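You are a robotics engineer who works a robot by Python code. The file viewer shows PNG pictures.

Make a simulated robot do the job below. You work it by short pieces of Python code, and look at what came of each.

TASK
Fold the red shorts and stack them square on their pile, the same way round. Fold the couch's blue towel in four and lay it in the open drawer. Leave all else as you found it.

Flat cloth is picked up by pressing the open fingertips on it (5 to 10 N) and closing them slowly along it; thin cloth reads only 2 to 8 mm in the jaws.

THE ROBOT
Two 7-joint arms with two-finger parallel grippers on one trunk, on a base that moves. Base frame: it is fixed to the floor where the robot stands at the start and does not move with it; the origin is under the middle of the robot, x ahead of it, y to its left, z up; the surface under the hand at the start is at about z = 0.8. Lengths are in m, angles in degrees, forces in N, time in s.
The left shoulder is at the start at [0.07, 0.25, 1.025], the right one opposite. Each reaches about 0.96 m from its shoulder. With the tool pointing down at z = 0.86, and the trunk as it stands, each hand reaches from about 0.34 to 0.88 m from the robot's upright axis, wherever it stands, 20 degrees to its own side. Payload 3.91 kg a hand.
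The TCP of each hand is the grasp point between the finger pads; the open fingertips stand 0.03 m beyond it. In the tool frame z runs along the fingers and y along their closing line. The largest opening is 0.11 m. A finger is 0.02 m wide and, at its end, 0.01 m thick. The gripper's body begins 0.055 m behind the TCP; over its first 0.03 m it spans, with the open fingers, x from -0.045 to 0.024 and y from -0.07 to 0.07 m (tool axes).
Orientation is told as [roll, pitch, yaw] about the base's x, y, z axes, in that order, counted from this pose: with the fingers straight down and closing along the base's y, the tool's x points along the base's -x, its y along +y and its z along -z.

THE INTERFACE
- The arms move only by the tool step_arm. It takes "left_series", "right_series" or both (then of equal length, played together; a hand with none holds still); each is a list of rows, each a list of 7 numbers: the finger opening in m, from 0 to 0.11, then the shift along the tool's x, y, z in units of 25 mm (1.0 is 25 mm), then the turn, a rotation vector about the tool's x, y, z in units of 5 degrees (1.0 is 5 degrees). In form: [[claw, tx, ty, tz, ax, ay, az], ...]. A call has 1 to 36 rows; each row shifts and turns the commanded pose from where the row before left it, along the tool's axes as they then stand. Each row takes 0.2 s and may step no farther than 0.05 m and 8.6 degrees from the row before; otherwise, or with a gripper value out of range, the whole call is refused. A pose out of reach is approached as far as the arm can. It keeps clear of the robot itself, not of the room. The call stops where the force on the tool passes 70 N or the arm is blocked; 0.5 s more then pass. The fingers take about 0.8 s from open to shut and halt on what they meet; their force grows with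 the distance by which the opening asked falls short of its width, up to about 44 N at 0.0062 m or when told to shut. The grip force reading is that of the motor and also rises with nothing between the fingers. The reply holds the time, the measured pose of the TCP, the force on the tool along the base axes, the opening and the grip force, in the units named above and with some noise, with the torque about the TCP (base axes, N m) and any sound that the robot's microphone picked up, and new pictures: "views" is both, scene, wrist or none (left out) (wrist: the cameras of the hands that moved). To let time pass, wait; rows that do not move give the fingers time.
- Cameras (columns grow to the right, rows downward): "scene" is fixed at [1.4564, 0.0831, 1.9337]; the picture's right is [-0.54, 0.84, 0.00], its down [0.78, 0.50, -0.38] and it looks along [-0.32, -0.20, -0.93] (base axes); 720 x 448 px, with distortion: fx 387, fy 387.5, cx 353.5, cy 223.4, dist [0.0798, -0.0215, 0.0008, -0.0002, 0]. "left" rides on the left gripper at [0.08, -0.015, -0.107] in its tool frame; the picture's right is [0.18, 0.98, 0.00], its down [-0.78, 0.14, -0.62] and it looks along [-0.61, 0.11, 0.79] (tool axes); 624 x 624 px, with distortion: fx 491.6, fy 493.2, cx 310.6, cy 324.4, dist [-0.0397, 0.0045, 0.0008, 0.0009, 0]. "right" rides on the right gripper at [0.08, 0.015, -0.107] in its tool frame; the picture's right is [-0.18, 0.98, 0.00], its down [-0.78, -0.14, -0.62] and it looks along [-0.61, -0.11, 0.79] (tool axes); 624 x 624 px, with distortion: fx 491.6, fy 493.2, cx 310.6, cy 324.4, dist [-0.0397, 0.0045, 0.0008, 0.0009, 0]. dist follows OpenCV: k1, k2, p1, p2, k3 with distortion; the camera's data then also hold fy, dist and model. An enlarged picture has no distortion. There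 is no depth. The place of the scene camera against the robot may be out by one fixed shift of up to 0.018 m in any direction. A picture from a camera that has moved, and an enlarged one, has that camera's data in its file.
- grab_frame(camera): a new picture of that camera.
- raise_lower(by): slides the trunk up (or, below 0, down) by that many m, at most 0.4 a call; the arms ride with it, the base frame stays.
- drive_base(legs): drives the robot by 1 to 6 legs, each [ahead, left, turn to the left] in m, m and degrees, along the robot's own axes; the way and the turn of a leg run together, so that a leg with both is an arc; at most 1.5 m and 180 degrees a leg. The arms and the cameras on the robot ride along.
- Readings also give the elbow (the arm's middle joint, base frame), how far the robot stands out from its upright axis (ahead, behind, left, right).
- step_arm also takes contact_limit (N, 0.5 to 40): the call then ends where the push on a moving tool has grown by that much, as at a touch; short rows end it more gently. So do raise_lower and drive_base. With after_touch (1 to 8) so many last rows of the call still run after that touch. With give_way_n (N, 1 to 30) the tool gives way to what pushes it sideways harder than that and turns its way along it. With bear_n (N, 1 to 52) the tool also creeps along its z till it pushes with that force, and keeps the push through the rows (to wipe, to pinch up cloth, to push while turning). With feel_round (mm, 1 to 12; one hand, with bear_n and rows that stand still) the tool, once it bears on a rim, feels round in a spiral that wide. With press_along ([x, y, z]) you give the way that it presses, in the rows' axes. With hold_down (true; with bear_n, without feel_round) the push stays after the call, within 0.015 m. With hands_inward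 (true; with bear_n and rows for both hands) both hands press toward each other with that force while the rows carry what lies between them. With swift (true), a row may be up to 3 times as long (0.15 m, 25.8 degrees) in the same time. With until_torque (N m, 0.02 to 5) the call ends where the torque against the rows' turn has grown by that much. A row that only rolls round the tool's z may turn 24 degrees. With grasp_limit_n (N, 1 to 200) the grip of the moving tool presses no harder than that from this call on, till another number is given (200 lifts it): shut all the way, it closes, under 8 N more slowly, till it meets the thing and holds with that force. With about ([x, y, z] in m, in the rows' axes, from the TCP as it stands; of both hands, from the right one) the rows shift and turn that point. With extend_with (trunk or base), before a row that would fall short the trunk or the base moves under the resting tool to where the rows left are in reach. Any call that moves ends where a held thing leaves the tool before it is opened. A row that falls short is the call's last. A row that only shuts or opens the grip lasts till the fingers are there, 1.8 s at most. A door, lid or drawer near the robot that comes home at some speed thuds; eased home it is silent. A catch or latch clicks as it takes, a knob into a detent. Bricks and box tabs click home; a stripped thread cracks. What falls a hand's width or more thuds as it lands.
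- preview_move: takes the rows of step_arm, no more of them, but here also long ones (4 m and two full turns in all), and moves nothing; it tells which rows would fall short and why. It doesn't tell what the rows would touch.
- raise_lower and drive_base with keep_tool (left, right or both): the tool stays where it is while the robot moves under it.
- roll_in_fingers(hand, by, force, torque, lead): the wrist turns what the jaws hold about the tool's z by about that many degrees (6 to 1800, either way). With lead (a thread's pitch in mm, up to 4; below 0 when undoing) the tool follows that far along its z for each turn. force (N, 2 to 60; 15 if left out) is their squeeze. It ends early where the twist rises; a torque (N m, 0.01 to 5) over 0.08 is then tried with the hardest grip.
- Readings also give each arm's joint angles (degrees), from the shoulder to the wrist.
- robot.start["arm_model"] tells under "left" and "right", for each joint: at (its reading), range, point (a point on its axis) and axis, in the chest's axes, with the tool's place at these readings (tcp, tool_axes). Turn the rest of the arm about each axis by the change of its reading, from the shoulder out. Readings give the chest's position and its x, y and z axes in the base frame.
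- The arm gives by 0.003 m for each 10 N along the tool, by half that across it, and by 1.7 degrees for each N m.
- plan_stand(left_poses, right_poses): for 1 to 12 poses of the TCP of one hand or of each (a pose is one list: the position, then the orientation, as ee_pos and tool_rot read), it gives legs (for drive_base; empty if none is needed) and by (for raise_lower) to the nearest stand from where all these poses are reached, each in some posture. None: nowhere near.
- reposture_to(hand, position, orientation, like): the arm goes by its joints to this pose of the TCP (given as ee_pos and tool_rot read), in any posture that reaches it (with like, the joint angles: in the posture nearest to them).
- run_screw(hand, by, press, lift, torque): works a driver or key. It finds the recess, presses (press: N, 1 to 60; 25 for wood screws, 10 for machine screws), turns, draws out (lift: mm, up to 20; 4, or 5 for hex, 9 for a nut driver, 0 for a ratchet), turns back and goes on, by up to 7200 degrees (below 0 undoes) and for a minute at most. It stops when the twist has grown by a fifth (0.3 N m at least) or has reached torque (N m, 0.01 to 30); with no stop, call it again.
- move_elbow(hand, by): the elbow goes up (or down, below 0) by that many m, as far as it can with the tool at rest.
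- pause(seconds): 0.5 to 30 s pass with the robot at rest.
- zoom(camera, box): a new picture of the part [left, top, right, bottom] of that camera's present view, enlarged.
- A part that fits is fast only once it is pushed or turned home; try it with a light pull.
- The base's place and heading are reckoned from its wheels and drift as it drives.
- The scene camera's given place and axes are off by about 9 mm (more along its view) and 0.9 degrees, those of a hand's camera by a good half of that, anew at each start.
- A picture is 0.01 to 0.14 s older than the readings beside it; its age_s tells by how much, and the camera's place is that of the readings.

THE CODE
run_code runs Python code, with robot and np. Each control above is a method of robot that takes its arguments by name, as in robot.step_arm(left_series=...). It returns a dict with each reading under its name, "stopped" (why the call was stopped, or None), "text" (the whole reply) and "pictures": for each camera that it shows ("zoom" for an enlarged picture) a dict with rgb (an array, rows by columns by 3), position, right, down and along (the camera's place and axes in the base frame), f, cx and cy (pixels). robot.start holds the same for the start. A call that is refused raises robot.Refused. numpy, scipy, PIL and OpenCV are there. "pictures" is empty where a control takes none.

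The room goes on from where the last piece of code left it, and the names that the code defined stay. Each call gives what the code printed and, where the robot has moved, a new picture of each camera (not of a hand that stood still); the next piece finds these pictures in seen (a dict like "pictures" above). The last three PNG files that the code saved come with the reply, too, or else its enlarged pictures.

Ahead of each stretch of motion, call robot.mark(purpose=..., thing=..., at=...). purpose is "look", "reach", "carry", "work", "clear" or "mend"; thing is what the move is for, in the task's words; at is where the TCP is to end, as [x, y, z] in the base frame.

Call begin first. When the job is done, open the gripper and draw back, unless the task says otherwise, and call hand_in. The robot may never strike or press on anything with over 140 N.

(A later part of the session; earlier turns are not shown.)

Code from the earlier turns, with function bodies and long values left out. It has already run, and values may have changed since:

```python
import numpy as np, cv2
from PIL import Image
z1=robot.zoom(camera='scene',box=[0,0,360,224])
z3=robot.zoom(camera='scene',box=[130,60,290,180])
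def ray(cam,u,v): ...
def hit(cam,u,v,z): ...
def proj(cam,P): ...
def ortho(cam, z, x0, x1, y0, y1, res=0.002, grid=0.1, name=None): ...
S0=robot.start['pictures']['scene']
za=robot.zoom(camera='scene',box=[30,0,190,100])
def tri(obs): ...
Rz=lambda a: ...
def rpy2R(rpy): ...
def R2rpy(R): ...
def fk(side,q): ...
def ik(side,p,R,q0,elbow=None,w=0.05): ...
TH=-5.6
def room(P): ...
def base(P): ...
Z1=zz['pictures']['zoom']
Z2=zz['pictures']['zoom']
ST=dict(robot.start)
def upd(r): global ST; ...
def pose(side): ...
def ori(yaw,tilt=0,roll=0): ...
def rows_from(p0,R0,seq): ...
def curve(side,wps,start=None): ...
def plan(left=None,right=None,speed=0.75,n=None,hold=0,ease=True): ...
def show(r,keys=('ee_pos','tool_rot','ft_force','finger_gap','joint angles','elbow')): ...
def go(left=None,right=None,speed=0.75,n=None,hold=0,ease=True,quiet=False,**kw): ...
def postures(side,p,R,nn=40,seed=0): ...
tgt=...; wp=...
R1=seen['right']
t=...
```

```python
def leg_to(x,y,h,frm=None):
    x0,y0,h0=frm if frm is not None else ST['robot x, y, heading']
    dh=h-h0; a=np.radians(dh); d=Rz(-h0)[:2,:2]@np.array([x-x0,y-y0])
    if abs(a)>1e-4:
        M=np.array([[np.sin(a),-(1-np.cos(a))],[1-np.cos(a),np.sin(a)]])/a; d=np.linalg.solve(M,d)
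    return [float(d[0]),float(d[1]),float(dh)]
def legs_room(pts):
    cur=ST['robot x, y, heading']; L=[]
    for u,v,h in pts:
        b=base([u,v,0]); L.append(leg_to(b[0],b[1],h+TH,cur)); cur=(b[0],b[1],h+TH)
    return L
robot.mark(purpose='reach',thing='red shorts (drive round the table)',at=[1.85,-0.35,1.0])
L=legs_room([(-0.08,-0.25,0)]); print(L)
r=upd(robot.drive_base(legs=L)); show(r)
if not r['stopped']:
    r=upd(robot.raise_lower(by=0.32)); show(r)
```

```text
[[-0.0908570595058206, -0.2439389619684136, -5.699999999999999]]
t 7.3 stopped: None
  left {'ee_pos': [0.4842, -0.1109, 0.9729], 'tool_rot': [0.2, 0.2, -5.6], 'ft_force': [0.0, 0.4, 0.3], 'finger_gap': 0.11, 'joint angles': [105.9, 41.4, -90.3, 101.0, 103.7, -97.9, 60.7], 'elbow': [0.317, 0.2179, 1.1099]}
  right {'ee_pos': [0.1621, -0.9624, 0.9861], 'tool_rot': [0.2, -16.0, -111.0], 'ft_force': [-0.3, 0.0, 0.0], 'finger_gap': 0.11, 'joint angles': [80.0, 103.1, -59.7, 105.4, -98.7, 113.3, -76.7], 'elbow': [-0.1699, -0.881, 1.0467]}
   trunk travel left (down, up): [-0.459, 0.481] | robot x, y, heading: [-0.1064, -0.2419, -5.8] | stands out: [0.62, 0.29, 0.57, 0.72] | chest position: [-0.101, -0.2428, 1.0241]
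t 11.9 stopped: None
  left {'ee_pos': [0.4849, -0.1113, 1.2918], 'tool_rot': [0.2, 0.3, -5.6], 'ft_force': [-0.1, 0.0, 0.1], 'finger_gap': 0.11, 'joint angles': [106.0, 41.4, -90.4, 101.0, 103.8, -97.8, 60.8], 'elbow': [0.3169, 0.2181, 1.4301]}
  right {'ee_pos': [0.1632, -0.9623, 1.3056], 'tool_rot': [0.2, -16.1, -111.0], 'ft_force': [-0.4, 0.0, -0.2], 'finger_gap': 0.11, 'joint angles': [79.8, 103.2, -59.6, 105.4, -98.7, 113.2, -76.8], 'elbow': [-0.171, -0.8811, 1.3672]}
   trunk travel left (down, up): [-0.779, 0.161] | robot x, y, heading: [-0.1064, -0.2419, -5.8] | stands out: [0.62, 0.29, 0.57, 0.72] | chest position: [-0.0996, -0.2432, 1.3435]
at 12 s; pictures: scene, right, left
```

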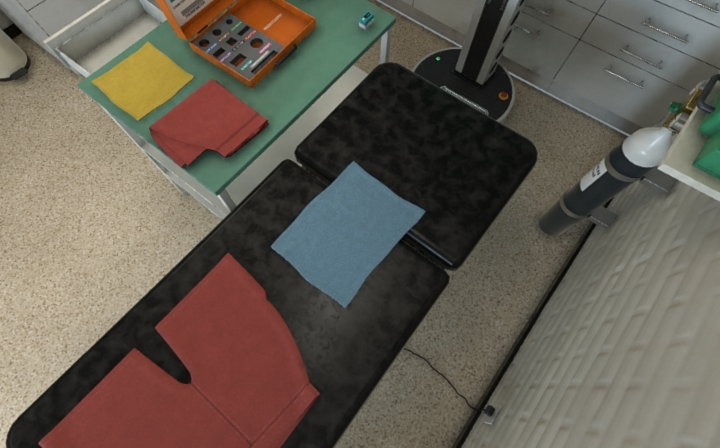

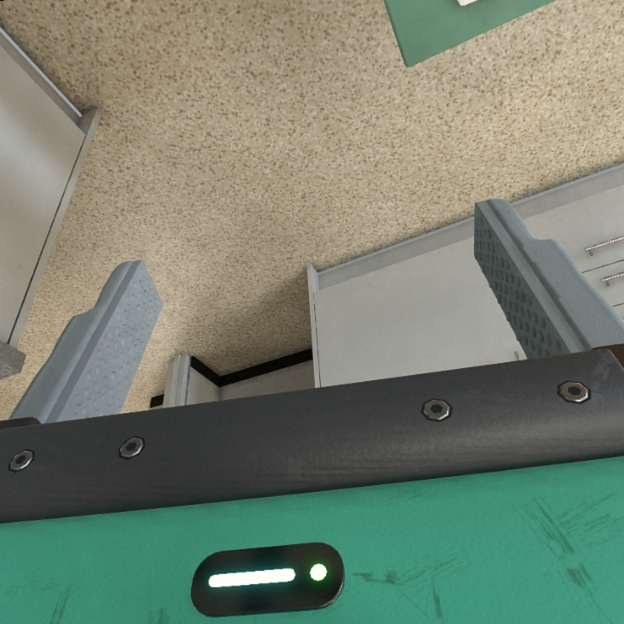

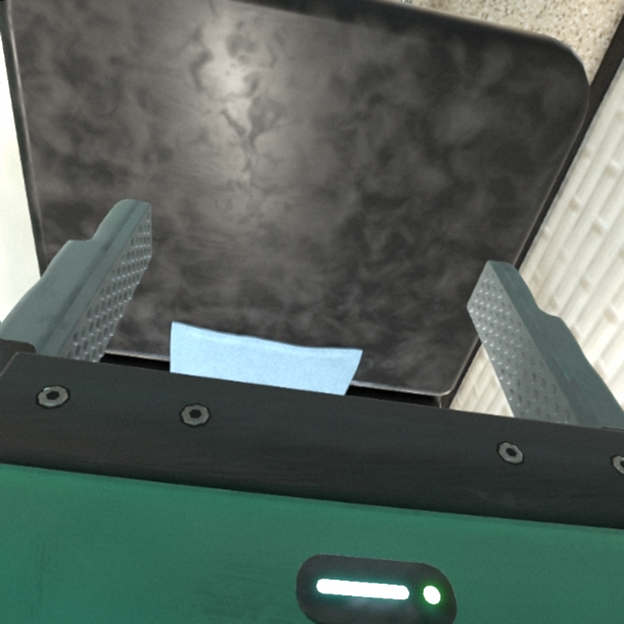

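```python
R2=seen['right']; L2=seen['left']
def toroom(cam):
    c=dict(cam)
    for k in('position','right','down','along'): c[k]=room(cam[k])
    return c
print('towel',tri([(L2,172,322),(S0,272,247)]),tri([(L2,362,349),(S0,424,211)]),tri([(L2,172,322),(S0,354,161)]))
print('cab corner',room(hit(R2,310,265,0)),room(hit(R2,620,165,0)),'rear cab',room(hit(R2,100,108,0)))
print('table corner',room(hit(R2,407,66,0.79)))
o,d=ray(toroom(R2),22,372); print('rear counter corner',o+d*(-0.49-o[0])/d[0])
ortho(toroom(R2),0.0,-1.4,1.4,-3.2,-0.6,res=0.004,grid=0.2,name='o.png');
```

```text
towel (array([ 1.20630288, -0.44144796,  0.40232024]), [array([-14.5,   3. ]), array([7.8, 4.7])]) (array([0.91110418, 0.00481428, 0.80026031]), [array([-3.4,  0.3]), array([1.7, 0.6])]) (array([ 0.87876168, -0.28904554,  0.79993488]), [array([ 0.4, -0.1]), array([-0.2, -0.1])])
cab corner [-0.26697637 -2.21100153  0.        ] [ 0.90530114 -2.26269743  0.        ] rear cab [-0.52692921 -1.30722048  0.        ]
table corner [ 0.30945468 -1.16863866  0.79      ]
rear counter corner [-0.49       -1.32531012  0.90048587]
at 12 s; pictures: o.png
```

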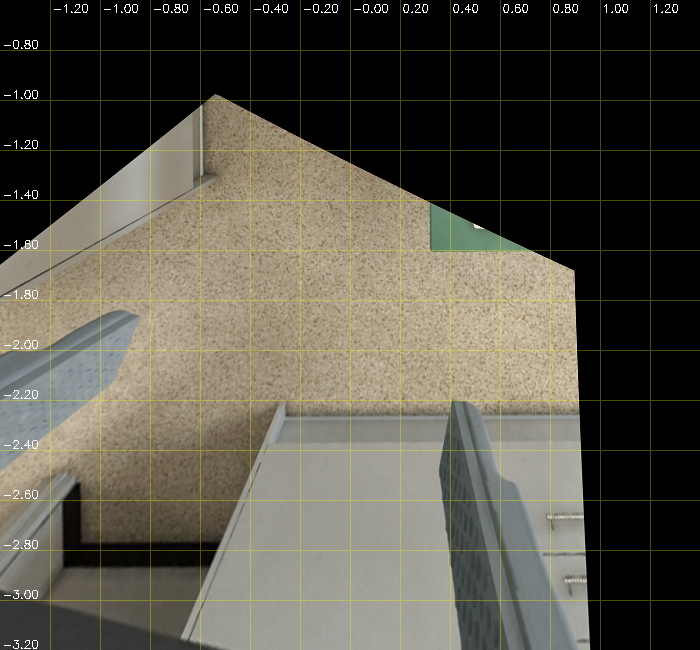

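```python
L=legs_room([(-0.07,-1.0,0),(0.0,-1.42,45),(0.33,-1.76,90)]); print(np.round(L,3))
r=upd(robot.drive_base(legs=L)); show(r)
```

```text
[[ 1.40e-02 -7.49e-01  2.00e-01]
 [-9.90e-02 -4.26e-01  4.50e+01]
 [-1.93e-01 -4.46e-01  4.50e+01]]
t 21.0 stopped: None
  left {'ee_pos': [0.0209, -1.185, 1.2919], 'tool_rot': [0.1, 0.3, 82.8], 'ft_force': [0.1, -0.2, 0.2], 'finger_gap': 0.11, 'joint angles': [106.0, 41.5, -90.4, 101.0, 103.8, -97.8, 60.7], 'elbow': [-0.3108, -1.3451, 1.43]}
  right {'ee_pos': [0.8628, -1.5307, 1.3072], 'tool_rot': [0.2, -16.2, -22.6], 'ft_force': [-0.3, -0.1, -0.2], 'finger_gap': 0.11, 'joint angles': [79.8, 103.1, -59.4, 105.5, -98.7, 113.4, -76.7], 'elbow': [0.7739, -1.8631, 1.3669]}
   trunk travel left (down, up): [-0.779, 0.161] | robot x, y, heading: [0.1418, -1.7794, 82.7] | stands out: [0.63, 0.29, 0.57, 0.72] | chest position: [0.1368, -1.7736, 1.3437]
at 21 s; pictures: scene, right, left
```

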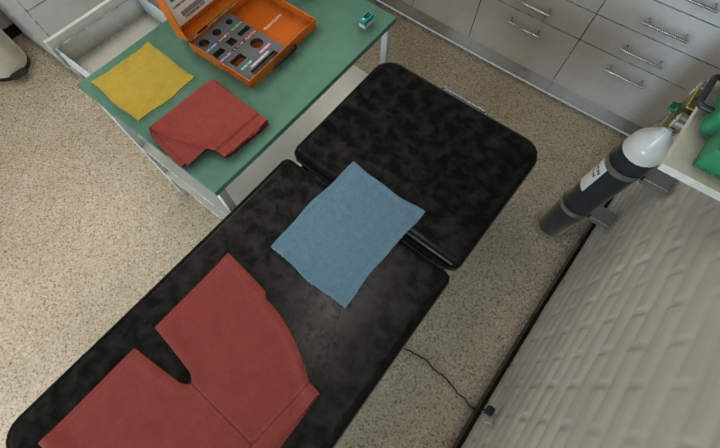

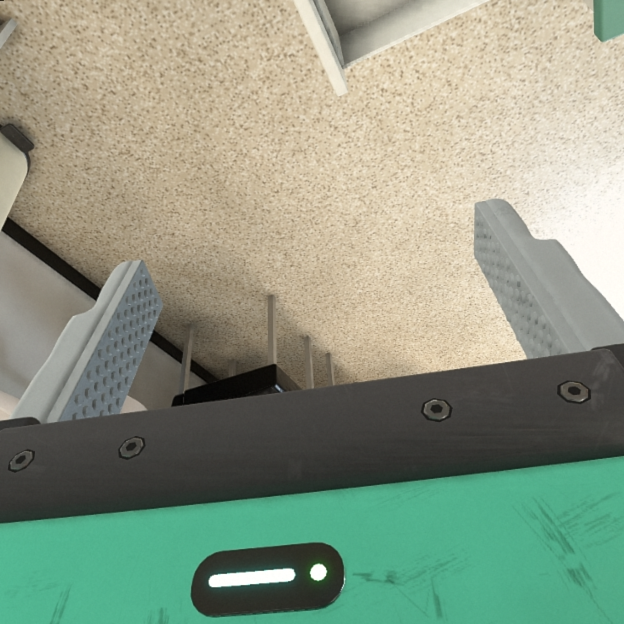

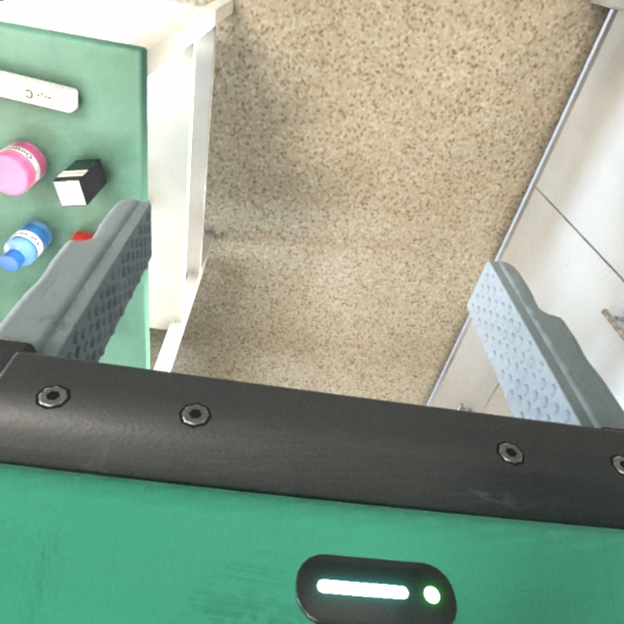

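```python
R3=seen['right']; L3=seen['left']
Za=za['pictures']['zoom']
print('robot',room([*ST['robot x, y, heading'][:2],0]))
P,e=tri([(R3,596,37),(Za,213,377)]); print('table corner',room(P),e, room(hit(R3,596,37,0.8)),room(hit(Za,213,377,0.8)))
P,e=tri([(R3,342,95),(Za,78,197)]); print('drawer front corner',room(P),e)
for z in(0.72,0.75,0.78): print(z,room(hit(R3,342,95,z)),room(hit(Za,78,197,z)))
print('table near corner',room(hit(L3,146,50,0.8)))
for p in[(270,296),(190,325),(307,337),(16,22),(30,145)]: print(p,room(hit(R3,*p,0)).round(2))
print('cab corner scene',room(hit(Za,232,343,0)))
ortho(toroom(R3),0.0,0.8,3.6,-3.0,-0.4,res=0.004,grid=0.2,name='o.png');
```

```text
robot [ 0.31476226 -1.75707038  0.        ]
table corner [ 1.28716639 -1.17446004  0.79855096] [array([  3.9, -17.4]), array([-26.2,   0.6])] [ 1.30537345 -1.1799363   0.8       ] [ 1.27393554 -1.15666911  0.8       ]
drawer front corner [ 1.23151008 -1.47198288  0.76541155] [array([  0.6, -14.7]), array([-25.1,  -2.5])]
0.72 [ 1.27418484 -1.48704182  0.72      ] [ 1.21109315 -1.51761051  0.72      ]
0.75 [ 1.25784011 -1.48286998  0.75      ] [ 1.21678435 -1.47454138  0.75      ]
0.78 [ 1.24149538 -1.47869814  0.78      ] [ 1.22247555 -1.43147224  0.78      ]
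table near corner [ 0.31194278 -1.14410881  0.8       ]
(270, 296) [ 2.36 -2.24  0.  ]
(190, 325) [ 2.35 -2.67  0.  ]
(307, 337) [ 2.73 -2.24  0.  ]
(16, 22) [ 1.08 -2.24  0.  ]
(30, 145) [ 1.34 -2.51  0.  ]
cab corner scene [ 1.10278891 -2.15958113  0.        ]
at 21 s; pictures: o.png
```

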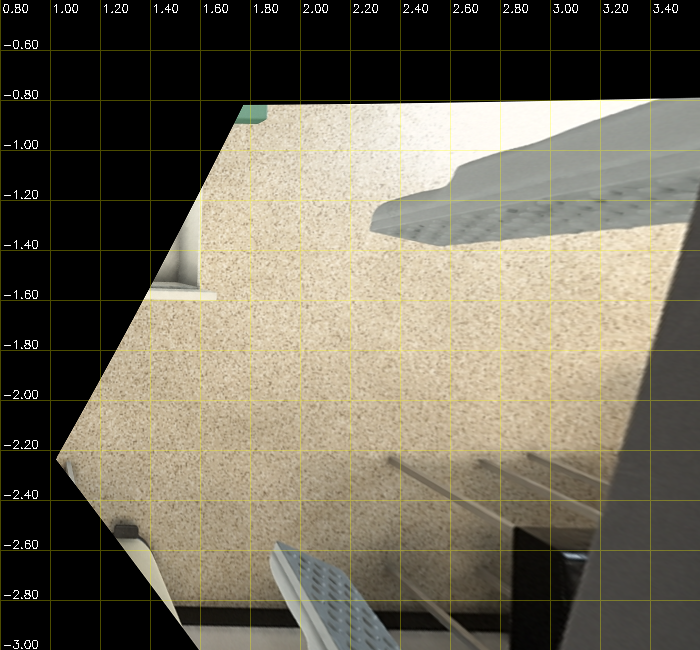

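```python
L=[[0,-1.15,0],leg_to(0.36,-0.30,20,frm=(0,0,0))]; print(L)
r=upd(robot.drive_base(legs=L)); show(r)
```

```text
[[0, -1.15, 0], [0.30397726845913714, -0.35977947475426836, 20.0]]
t 30.0 stopped: None
  left {'ee_pos': [1.3471, -1.0817, 1.2918], 'tool_rot': [0.3, 0.3, 101.7], 'ft_force': [0.3, 0.1, 0.5], 'finger_gap': 0.11, 'joint angles': [106.0, 41.4, -90.4, 101.0, 103.8, -97.8, 60.7], 'elbow': [1.082, -1.3401, 1.4301]}
  right {'ee_pos': [2.2554, -1.1354, 1.3052], 'tool_rot': [0.1, -16.0, -3.7], 'ft_force': [-0.1, -0.3, -0.5], 'finger_gap': 0.11, 'joint angles': [79.8, 103.1, -59.5, 105.4, -98.7, 113.3, -76.7], 'elbow': [2.276, -1.479, 1.3669]}
   trunk travel left (down, up): [-0.779, 0.161] | robot x, y, heading: [1.6437, -1.6049, 101.5] | stands out: [0.63, 0.29, 0.57, 0.72] | chest position: [1.647, -1.6005, 1.3433]
at 30 s; pictures: scene, right, left
```

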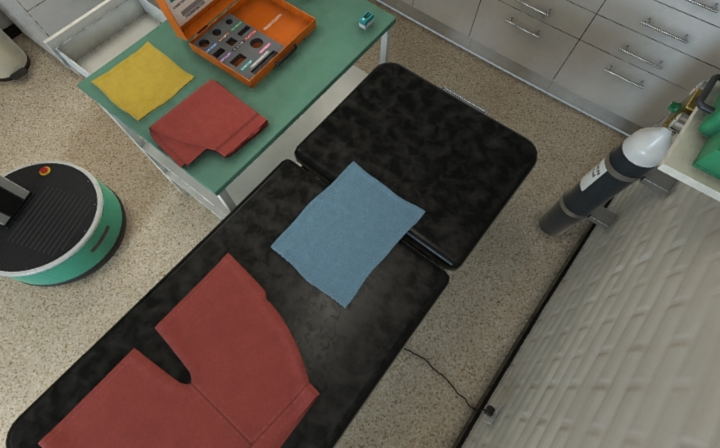

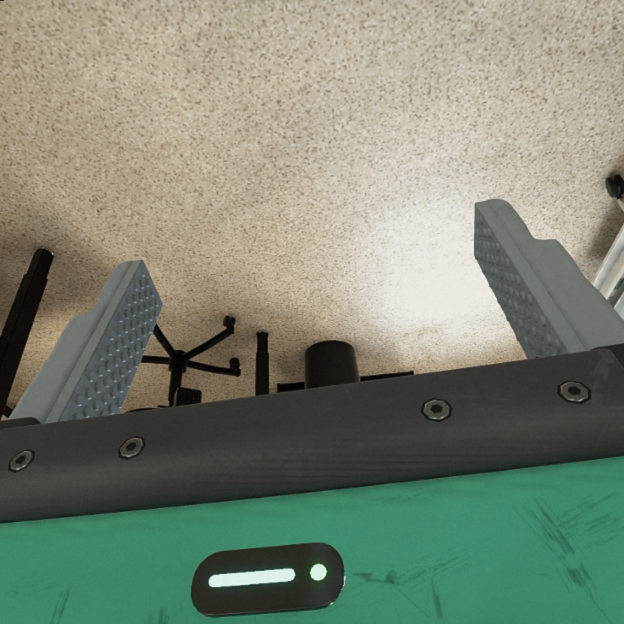

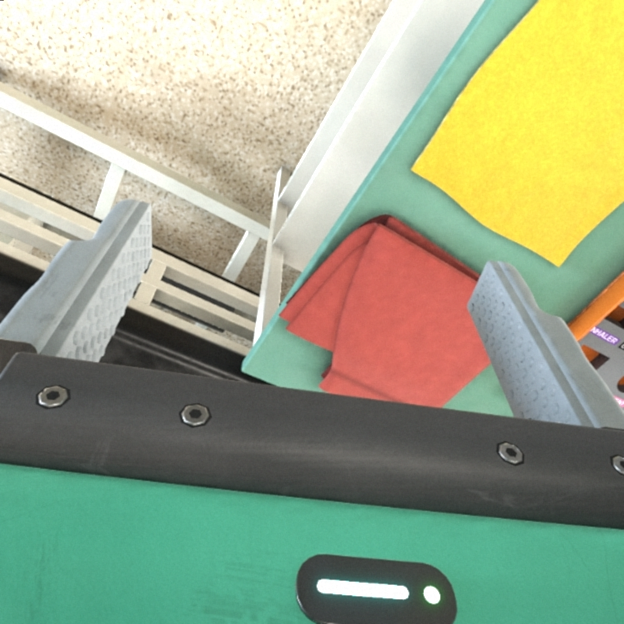

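```python
L4=seen['left']; R4=seen['right']; S4=seen['scene']
zp=robot.zoom(camera='left',box=[260,190,520,420])['pictures']['zoom']; Image.fromarray(zp['rgb'][::-1,::-1]).save('a.png'); print(zp['rgb'].shape)
zq=robot.zoom(camera='left',box=[0,20,340,380])['pictures']['zoom']; Image.fromarray(zq['rgb']).save('b.png'); print(zq['rgb'].shape)
Zp=z3['pictures']['zoom']; Zt=z1['pictures']['zoom']
pairs=[('table',(242,369),(Z1,508,347),0.8),('yel1',(412,169),(Zt,271,240),0.805),('yel2',(559,266),(Zt,379,153),0.805),('hem',(280,316),(Zp,248,400),0.806),('waist',(321,386),(Zp,411,362),0.83)]
for nm,a,(c,u,v),z in pairs: print(nm,room(hit(L4,*a,z)).round(3),room(hit(c,u,v,z)).round(3))
print('robot',room([*ST['robot x, y, heading'][:2],0]))
im=S4['rgb'].copy(); x,y,h=ST['robot x, y, heading']
for z in(0.03,0.3):
    pts=proj(S4,[[x+0.29*np.cos(a),y+0.29*np.sin(a),z] for a in np.linspace(0,6.283,60)])
    for p in pts: cv2.circle(im,(int(p[0]),int(p[1])),1,(255,0,0),-1)
Image.fromarray(cv2.resize(im[100:330,0:260],None,fx=3,fy=3)).save('c.png')
```

```text
(624, 624, 3)
(624, 624, 3)
table [ 1.324 -0.469  0.8  ] [ 1.277 -0.473  0.8  ]
yel1 [ 1.268 -0.881  0.805] [ 1.238 -0.875  0.805]
yel2 [ 1.003 -0.863  0.805] [ 0.993 -0.871  0.805]
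hem [ 1.316 -0.602  0.806] [ 1.28  -0.628  0.806]
waist [ 1.203 -0.521  0.83 ] [ 1.169 -0.528  0.83 ]
robot [ 1.79246607 -1.43684344  0.        ]
at 30 s; pictures: a.png, b.png, c.png
```

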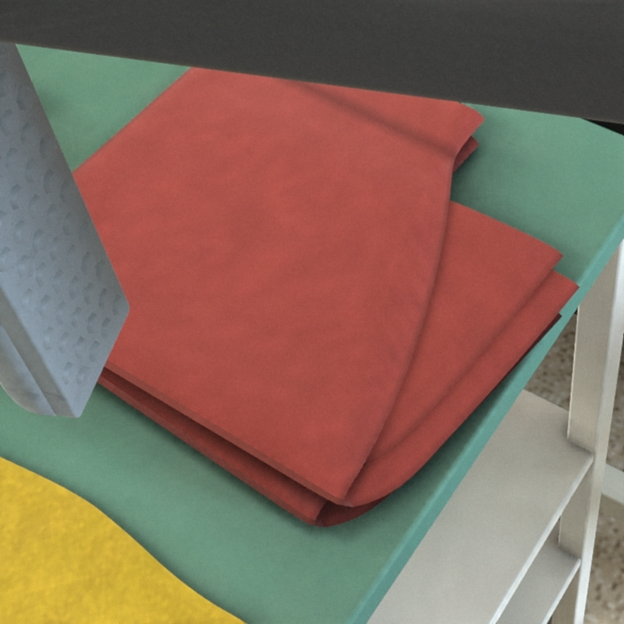

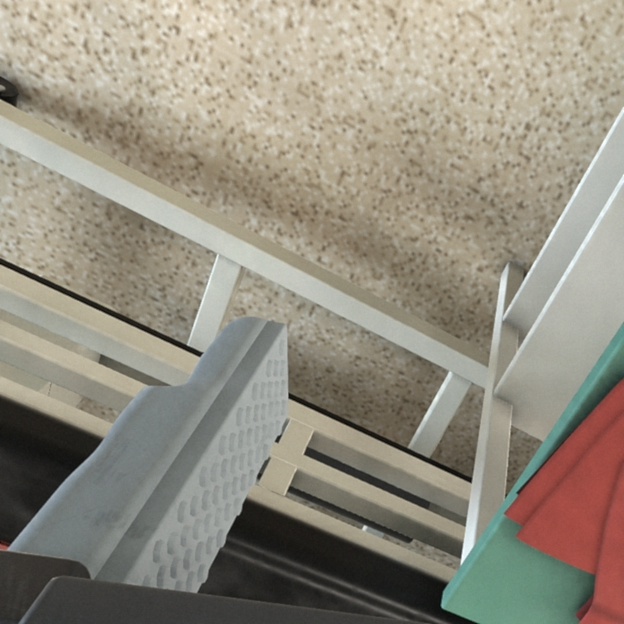

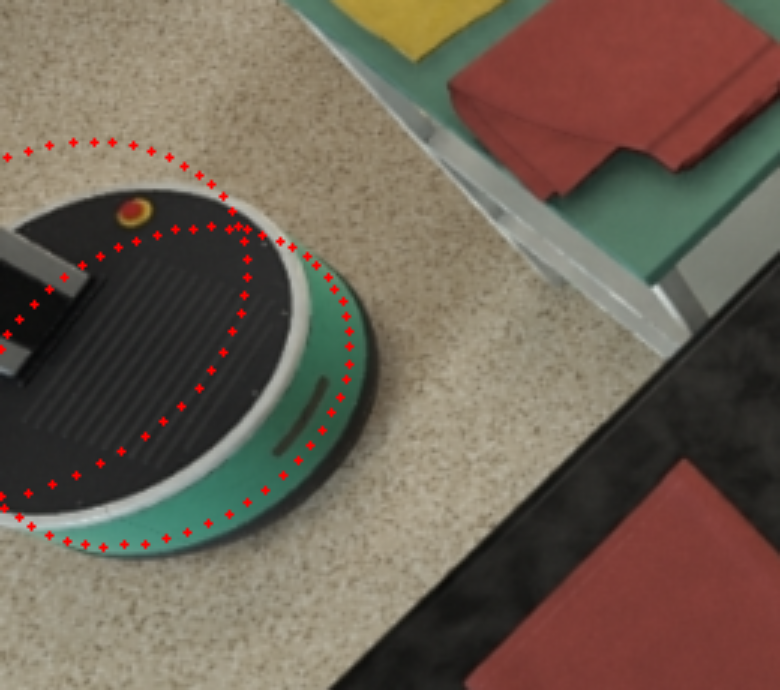

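```python
for z in(0.10,0.15,0.2): print('rail',z,[room(hit(zq,u,v,z)).round(3)[:2] for u,v in[(0,100),(240,235),(488,365)]])
print('wheel',room(hit(zq,8,85,0.04)).round(3),'table foot',room(hit(zq,513,265,0.0)).round(3))
for z in(0.6,0.7,0.75): print('upper',z,[room(hit(zq,u,v,z)).round(3)[:2] for u,v in[(0,262),(470,478),(0,378),(445,575)]])
print('cart',room(hit(R4,615,185,0.03)).round(2),'desk',room(hit(R4,45,252,0)).round(2))
Zb=robot.zoom(camera='scene',box=[0,140,160,300])['pictures']['zoom']; Image.fromarray(Zb['rgb']).save('a.png'); print(Zb['rgb'].shape)
ortho(toroom(S4),0.03,1.2,2.4,-1.9,-0.7,res=0.002,name='b.png'); ortho(toroom(S4),0.25,1.2,2.4,-1.9,-0.7,res=0.002,name='c.png');
```

```text
rail 0.1 [array([ 2.066, -0.443]), array([ 1.717, -0.411]), array([ 1.283, -0.386])]
rail 0.15 [array([ 2.043, -0.465]), array([ 1.709, -0.434]), array([ 1.291, -0.411])]
rail 0.2 [array([ 2.021, -0.487]), array([ 1.7  , -0.457]), array([ 1.298, -0.435])]
wheel [ 2.084 -0.443  0.04 ] table foot [ 1.308 -0.529  0.   ]
upper 0.6 [array([ 1.828, -0.51 ]), array([ 1.319, -0.487]), array([ 1.816, -0.375]), array([ 1.286, -0.336])]
upper 0.7 [array([ 1.785, -0.573]), array([ 1.339, -0.553]), array([ 1.774, -0.455]), array([ 1.311, -0.421])]
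upper 0.75 [array([ 1.764, -0.605]), array([ 1.35 , -0.586]), array([ 1.754, -0.495]), array([ 1.323, -0.463])]
cart [3.49 0.1  0.03] desk [ 3.45 -2.03  0.  ]
(450, 720, 3)
at 30 s; pictures: a.png, b.png, c.png
```

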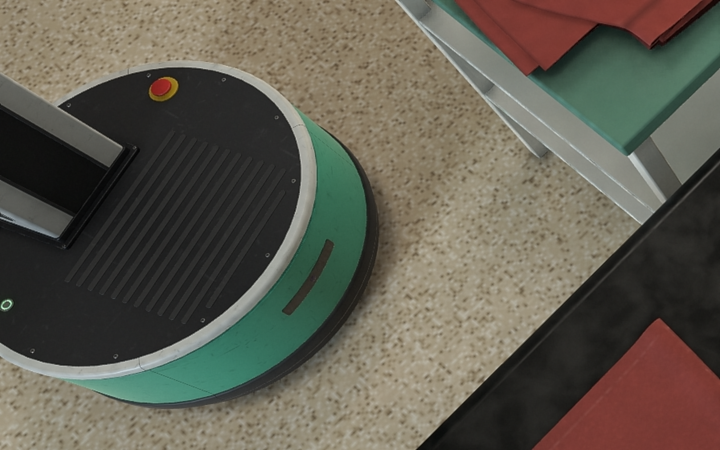

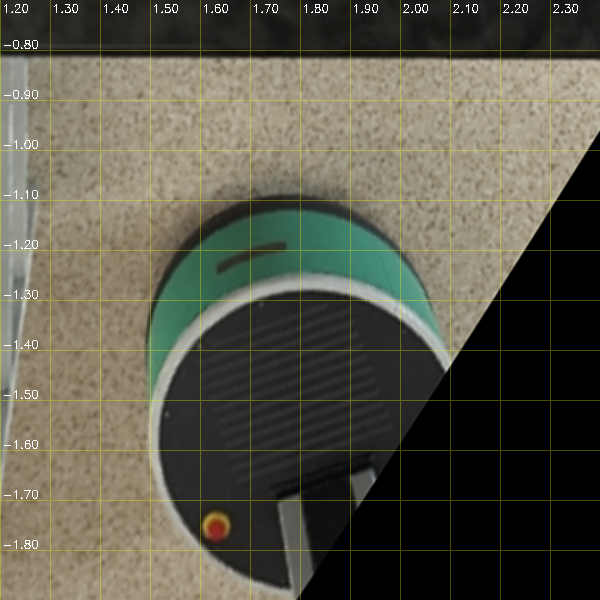

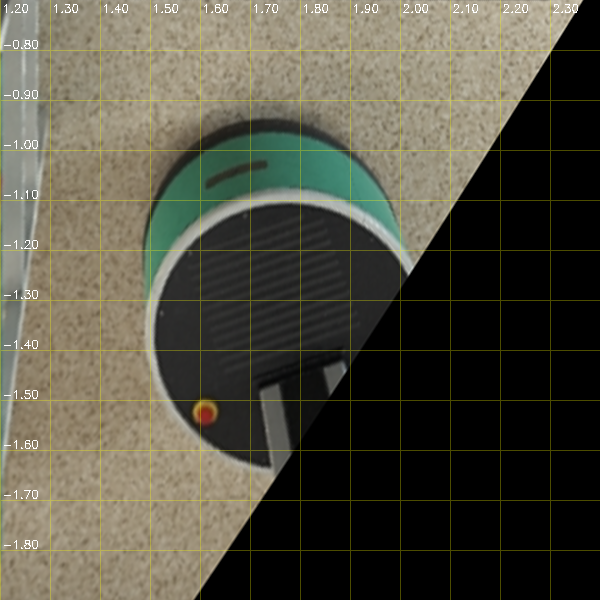

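```python
# W = true room frame (u along the couch); B = reckoned base frame
TW={'a':-TH+2.4}
x,y,h=ST['robot x, y, heading']; TW['t']=np.array([1.783,-1.39,0])-Rz(TW['a'])@np.array([x,y,0])
def B2W(P): return Rz(TW['a'])@np.array(P,float)+TW['t']
def W2B(P): return Rz(-TW['a'])@(np.array(P,float)-TW['t'])
def oW(yaw,tilt=0,roll=0): return ori(yaw-TW['a'],tilt,roll)
def camW(cam):
    c=dict(cam); c['position']=B2W(cam['position'])
    for k in('right','down','along'): c[k]=Rz(TW['a'])@np.array(cam[k])
    return c
def robW():
    x,y,h=ST['robot x, y, heading']; return np.array([*B2W([x,y,0])[:2],h+TW['a']])
def legsW(pts):
    cur=robW(); L=[]
    for p in pts: L.append(leg_to(*p,frm=cur)); cur=p
    return L
def rel(a,l,z):
    x,y,h=ST['robot x, y, heading']; return np.array([x,y,0])+Rz(h)@np.array([a,l,z])
print(robW())
h=ST['robot x, y, heading'][2]
wp=[(rel(0.45,-0.55,1.29),ori(h-65,6)),(rel(0.56,-0.38,1.28),ori(h-23,0))]
t=robot.preview_move(**plan(right=wp))['text']; print(t)
if t.startswith('every'):
    robot.mark(purpose='reach',thing='red shorts',at=[float(v) for v in wp[-1][0]])
    r=go(right=wp)
```

```text
[  1.783  -1.39  109.5  ]
every row is in reach
t 33.5 stopped: None
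  left {'ee_pos': [1.3458, -1.0828, 1.2924], 'tool_rot': [0.2, 0.2, 101.7], 'ft_force': [0.2, 0.4, 0.5], 'finger_gap': 0.11, 'joint angles': [105.9, 41.5, -90.3, 101.3, 103.7, -97.8, 61.0], 'elbow': [1.082, -1.341, 1.4309]}
  right {'ee_pos': [1.9032, -0.9822, 1.2803], 'tool_rot': [-0.1, 0.0, 78.5], 'ft_force': [0.2, 0.0, 0.0], 'finger_gap': 0.11, 'joint angles': [91.1, 61.3, -72.1, 101.9, -85.7, 108.3, -115.8], 'elbow': [2.17, -1.216, 1.3551]}
   right joints allow a turn about the tool's z of: [290.0, -50.0] | trunk travel left (down, up): [-0.779, 0.161] | robot x, y, heading: [1.6437, -1.605, 101.5] | stands out: [0.62, 0.29, 0.57, 0.67] | chest position: [1.645, -1.6006, 1.3444]
at 33 s; pictures: scene, right
```

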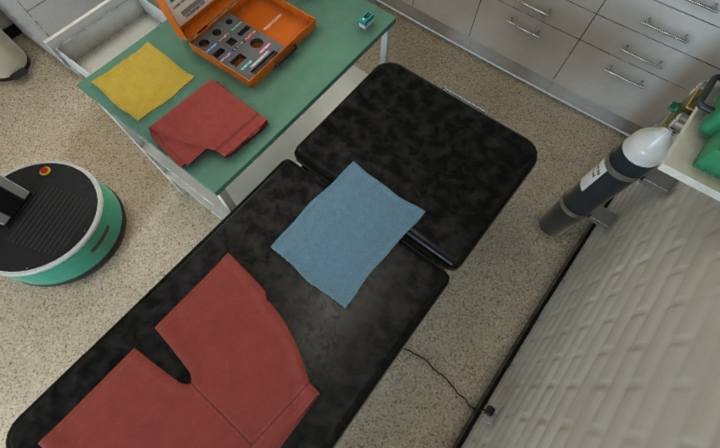

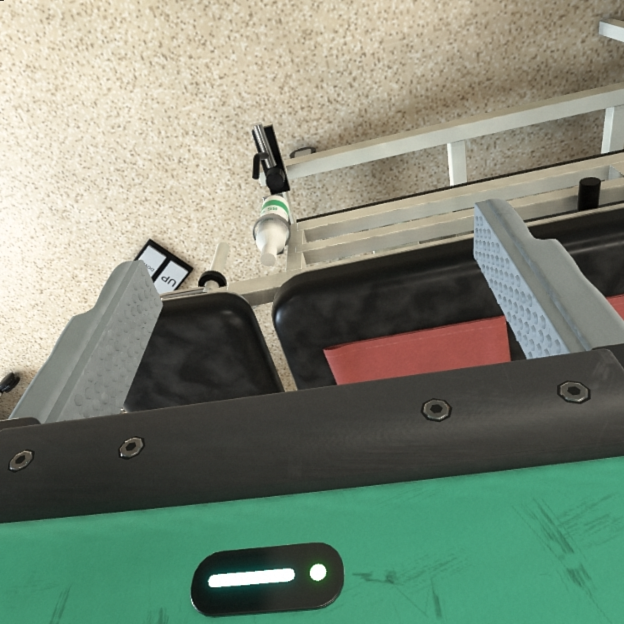

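```python
R5=seen['right']
z5=robot.zoom(camera='right',box=[120,100,360,340])['pictures']['zoom']; Image.fromarray(z5['rgb'][::-1,::-1]).save('a.png')
z6=robot.zoom(camera='right',box=[424,60,624,260])['pictures']['zoom']; Image.fromarray(z6['rgb'][::-1,::-1]).save('b.png')
R5w=camW(R5); L4w=camW(L4); S0w=toroom(S0)
print(R5w['position'],L4w['position'])
print('hem corners',hit(R5w,324,349,0.803).round(3),hit(R5w,506,317,0.803).round(3),hit(R5w,606,296,0.803).round(3))
print('scene',[hit(S0w,u,v,0.803).round(3) for u,v in[(39,443),(135,348),(155,327),(228,253)]])
for nm,p in dict(bracket_top=(262,126),bracket_low=(278,188),bottle_top=(269,259),lever=(222,243),lever_base=(213,280),knob_tip=(590,180),knob_base=(588,207),rail=(440,128),blackline=(440,190),wheel=(303,150)).items():
    print(nm,[hit(R5w,*p,z).round(3).tolist() for z in(0.15,0.4,0.6,0.75)])
print('pedal',hit(R5w,150,240,0.03),hit(R5w,193,266,0.03))
ortho(R5w,0.8,1.4,2.6,-0.9,0.0,res=0.002,name='c.png');
```

```text
[ 1.93397022 -0.81590192  1.388     ] [ 1.45735369 -0.98275795  1.4006    ]
hem corners [ 2.034 -0.318  0.803] [ 1.755 -0.315  0.803] [ 1.61  -0.32   0.803]
scene [array([ 2.017, -0.304,  0.803]), array([ 1.738, -0.299,  0.803]), array([ 1.67 , -0.3  ,  0.803]), array([ 1.395, -0.298,  0.803])]
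bracket_top [[2.135, -0.499, 0.15], [2.094, -0.563, 0.4], [2.062, -0.614, 0.6], [2.037, -0.652, 0.75]]
bracket_low [[2.14, -0.336, 0.15], [2.099, -0.433, 0.4], [2.065, -0.511, 0.6], [2.04, -0.569, 0.75]]
bottle_top [[2.225, -0.135, 0.15], [2.166, -0.273, 0.4], [2.119, -0.383, 0.6], [2.084, -0.465, 0.75]]
lever [[2.34, -0.217, 0.15], [2.258, -0.338, 0.4], [2.192, -0.435, 0.6], [2.143, -0.507, 0.75]]
lever_base [[2.409, -0.106, 0.15], [2.313, -0.249, 0.4], [2.236, -0.364, 0.6], [2.179, -0.45, 0.75]]
knob_tip [[1.336, -0.168, 0.15], [1.457, -0.299, 0.4], [1.553, -0.403, 0.6], [1.626, -0.482, 0.75]]
knob_base [[1.334, -0.089, 0.15], [1.455, -0.236, 0.4], [1.552, -0.353, 0.6], [1.625, -0.441, 0.75]]
rail [[1.712, -0.392, 0.15], [1.757, -0.477, 0.4], [1.792, -0.546, 0.6], [1.819, -0.597, 0.75]]
blackline [[1.725, -0.23, 0.15], [1.767, -0.349, 0.4], [1.801, -0.443, 0.6], [1.826, -0.514, 0.75]]
wheel [[2.052, -0.418, 0.15], [2.028, -0.498, 0.4], [2.009, -0.562, 0.6], [1.995, -0.611, 0.75]]
pedal [ 2.59426119 -0.22325322  0.03      ] [ 2.49905597 -0.10287098  0.03      ]
at 33 s; pictures: a.png, b.png, c.png
```

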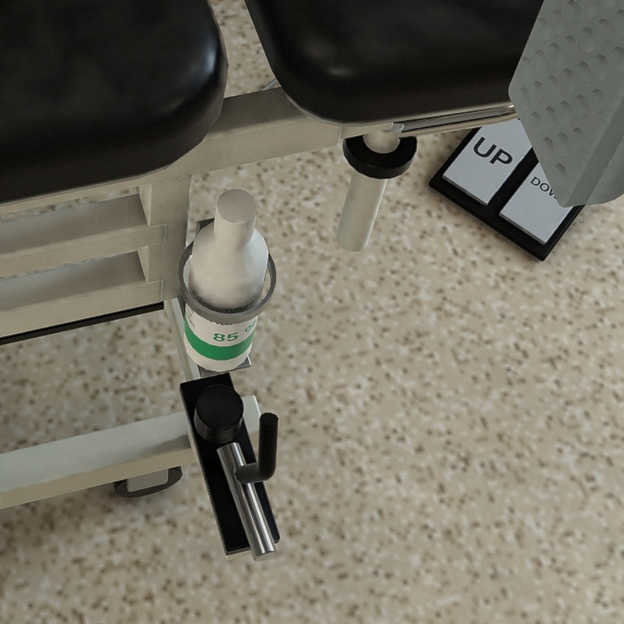

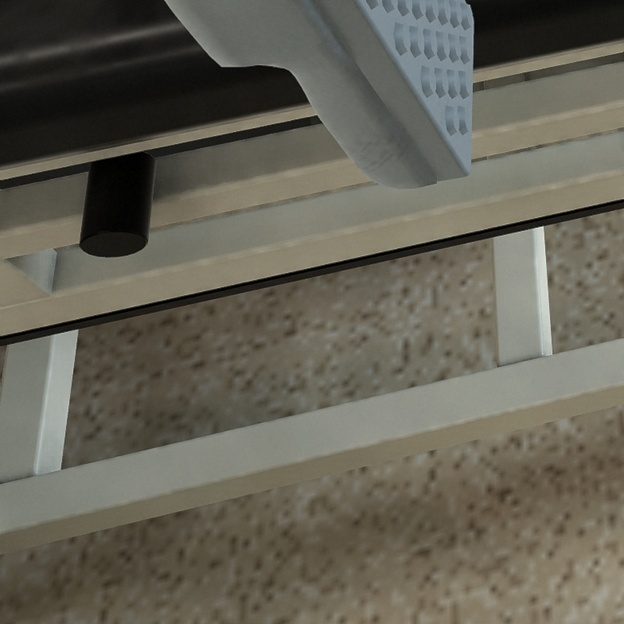

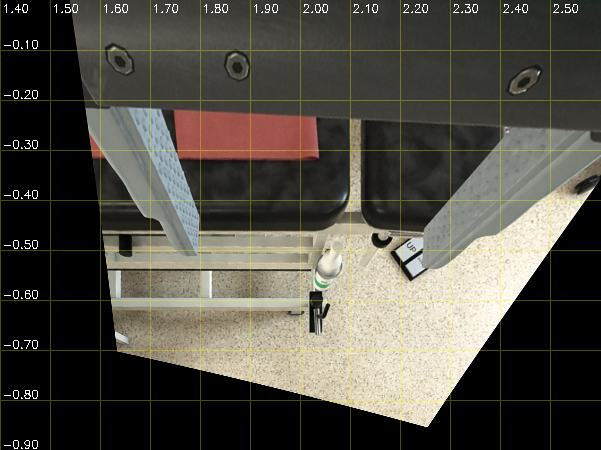

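```python
zqw=camW(zq)
print('check L4w',[hit(L4w,*a,z).round(3) for nm,a,_,z in pairs])
for nm,a,b in[('rail outer lower edge',(150,215),(400,153)),('black line',(150,330),(400,198)),('frame top/cushion',(60,405),(400,250))]:
    print(nm)
    for z in(0.1,0.2,0.3,0.4,0.5,0.6,0.7): print('  ',z,hit(zqw,*a,z).round(3)[:2],(hit(R5w,*b,z)+[-0.017,0.016,0]).round(3)[:2])
print('crossbar',tri([(zqw,230,260),(R5w,457,143)]),tri([(zqw,460,378),(R5w,612,108)]),tri([(zqw,6,82),(R5w,303,149)]))
```

```text
check L4w [array([ 1.274, -0.443,  0.8  ]), array([ 1.236, -0.857,  0.805]), array([ 0.97 , -0.85 ,  0.805]), array([ 1.272, -0.576,  0.806]), array([ 1.156, -0.499,  0.83 ])]
rail outer lower edge
   0.1 [ 1.793 -0.329] [ 1.794 -0.318]
   0.2 [ 1.767 -0.379] [ 1.803 -0.356]
   0.3 [ 1.742 -0.43 ] [ 1.813 -0.393]
   0.4 [ 1.716 -0.48 ] [ 1.822 -0.43 ]
   0.5 [ 1.69 -0.53] [ 1.832 -0.468]
   0.6 [ 1.664 -0.58 ] [ 1.842 -0.505]
   0.7 [ 1.638 -0.631] [ 1.851 -0.543]
black line
   0.1 [ 1.748 -0.138] [ 1.81  -0.193]
   0.2 [ 1.726 -0.203] [ 1.818 -0.24 ]
   0.3 [ 1.704 -0.268] [ 1.827 -0.287]
   0.4 [ 1.681 -0.333] [ 1.835 -0.334]
   0.5 [ 1.659 -0.398] [ 1.843 -0.381]
   0.6 [ 1.637 -0.463] [ 1.852 -0.429]
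   0.7 [ 1.614 -0.528] [ 1.86  -0.476]
frame top/cushion
   0.1 [1.853 0.085] [ 1.832 -0.029]
   0.2 [1.822 0.003] [ 1.838 -0.089]
   0.3 [ 1.792 -0.079] [ 1.845 -0.149]
   0.4 [ 1.761 -0.161] [ 1.851 -0.209]
   0.5 [ 1.731 -0.243] [ 1.858 -0.268]
   0.6 [ 1.701 -0.325] [ 1.865 -0.328]
   0.7 [ 1.67  -0.408] [ 1.871 -0.388]
crossbar (array([ 1.66519334, -0.32999737,  0.11414713]), [array([ 0. , -0.9]), array([0.2, 0.5])]) (array([ 1.26038214, -0.31213886,  0.07950508]), [array([ 0.4, -3.8]), array([1.2, 2.3])]) (array([ 2.06760912, -0.35880796, -0.03268122]), [array([-0.2, -2.2]), array([0.6, 0.9])])
at 33 s; pictures: none, as the robot has not moved
```

```python
robot.mark(purpose='reach',thing='red shorts',at=[float(v) for v in W2B([1.545,0.125,0.85])])
L=legsW([(1.745,-1.20,110.5)]); print(L)
r=upd(robot.drive_base(legs=L)); print(r['stopped'],robW())
```

```text
[[0.19163861049897069, -0.02929667065452103, 1.0]]
None [  1.75075146  -1.20508858 109.6       ]
at 36 s; pictures: scene, right, left
```

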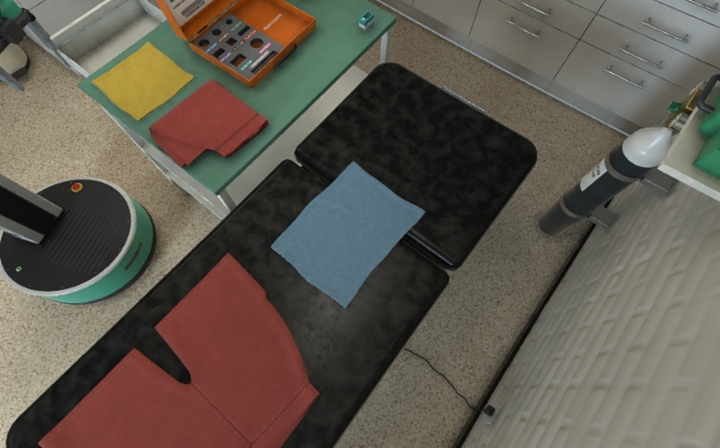

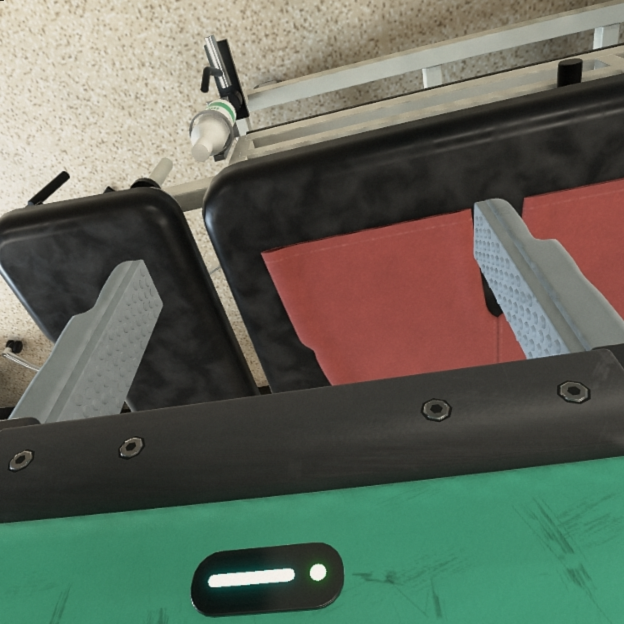

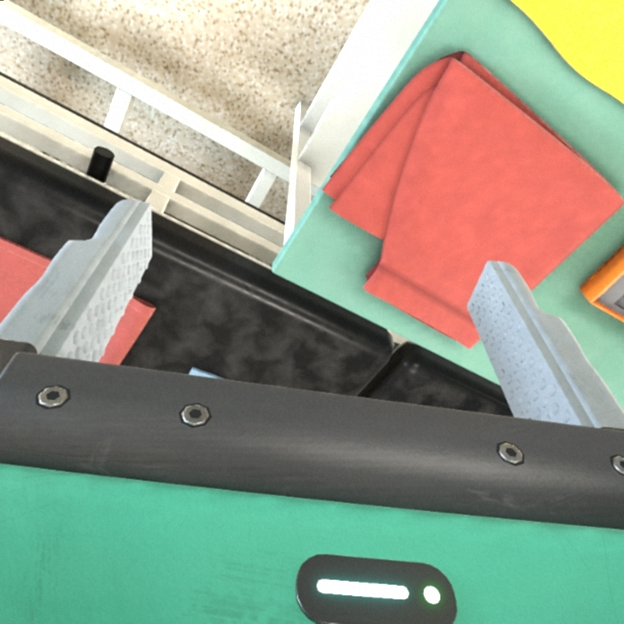

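```python
R6=seen['right']; L6=seen['left']; S6=seen['scene']; R6w=camW(R6); L6w=camW(L6)
np.set_printoptions(precision=3,suppress=True)
for nm,a,b in[('rod tip',(257,127),(209,39)),('bracket end',(273,125),(226,39)),('bottle top',(268,259),(200,152)),('lever',(223,244),(166,160)),('knob',(590,181),(571,62)),('crossbar',(457,143),(432,68)),('rail end',(286,172),(247,101)),('hem',(324,349),(261,253)),('hem2',(606,296),(524,198))]:
    print(nm,*tri([(R5w,*a),(R6w,*b)]))
for nm,a,b in[('table',(242,369),(272,270)),('hem low',(280,316),(323,190)),('hem top',(287,330),(330,209)),('waist',(321,386),(364,288)),('foldc',(381,224),(451,57))]:
    print(nm,*tri([(L4w,*a),(L6w,*b)]))
print('left hem',hit(L6w,156,308,0.80),hit(S0w,228,253,0.80),'towel',hit(L6w,190,368,0.8),hit(S0w,272,247,0.8))
zp6=robot.zoom(camera='left',box=[304,40,624,360])['pictures']['zoom']; Image.fromarray(zp6['rgb'][::-1,::-1]).save('a.png')
ortho(camW(zp6),0.825,0.9,1.35,-0.9,-0.45,res=0.0006,grid=0.05,name='b.png'); ortho(toroom(Zp),0.825,0.9,1.35,-0.9,-0.45,res=0.0006,grid=0.05,name='c.png');
```

```text
rod tip [ 2.129 -0.528  0.264] [array([-0.5,  0.2]), array([ 0.5, -0.3])]
bracket end [ 2.097 -0.519  0.245] [array([-1.1,  0.6]), array([ 1.2, -0.8])]
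bottle top [ 2.099 -0.436  0.698] [array([-0.8,  0.5]), array([ 0.9, -0.6])]
lever [ 2.227 -0.381  0.496] [array([-0.4,  0.3]), array([ 0.5, -0.3])]
knob [ 1.571 -0.42   0.635] [array([-0.5,  0.1]), array([ 0.6, -0.2])]
crossbar [ 1.674 -0.343  0.145] [array([-0.7,  0.3]), array([ 0.8, -0.4])]
rail end [ 2.11  -0.373  0.151] [array([-0.5,  0.3]), array([ 0.6, -0.4])]
hem [ 2.036 -0.317  0.803] [array([-1.1,  0.8]), array([ 1.3, -0.9])]
hem2 [ 1.699 -0.391  0.91 ] [array([-26.7,  16.8]), array([ 30. , -23.2])]
table [ 1.285 -0.474  0.834] [array([-0.3, -0.1]), array([0.4, 0.1])]
hem low [ 1.291 -0.614  0.862] [array([-0.6, -0.2]), array([0.7, 0.3])]
hem top [ 1.272 -0.599  0.865] [array([-0.7, -0.3]), array([0.8, 0.3])]
waist [ 1.173 -0.525  0.86 ] [array([-0.7, -0.3]), array([0.8, 0.4])]
foldc [ 1.252 -0.797  0.865] [array([-2. , -0.8]), array([2.4, 1. ])]
left hem [ 1.398 -0.306  0.8  ] [ 1.395 -0.3    0.8  ] towel [ 1.307 -0.217  0.8  ] [ 1.299 -0.209  0.8  ]
at 36 s; pictures: a.png, b.png, c.png
```

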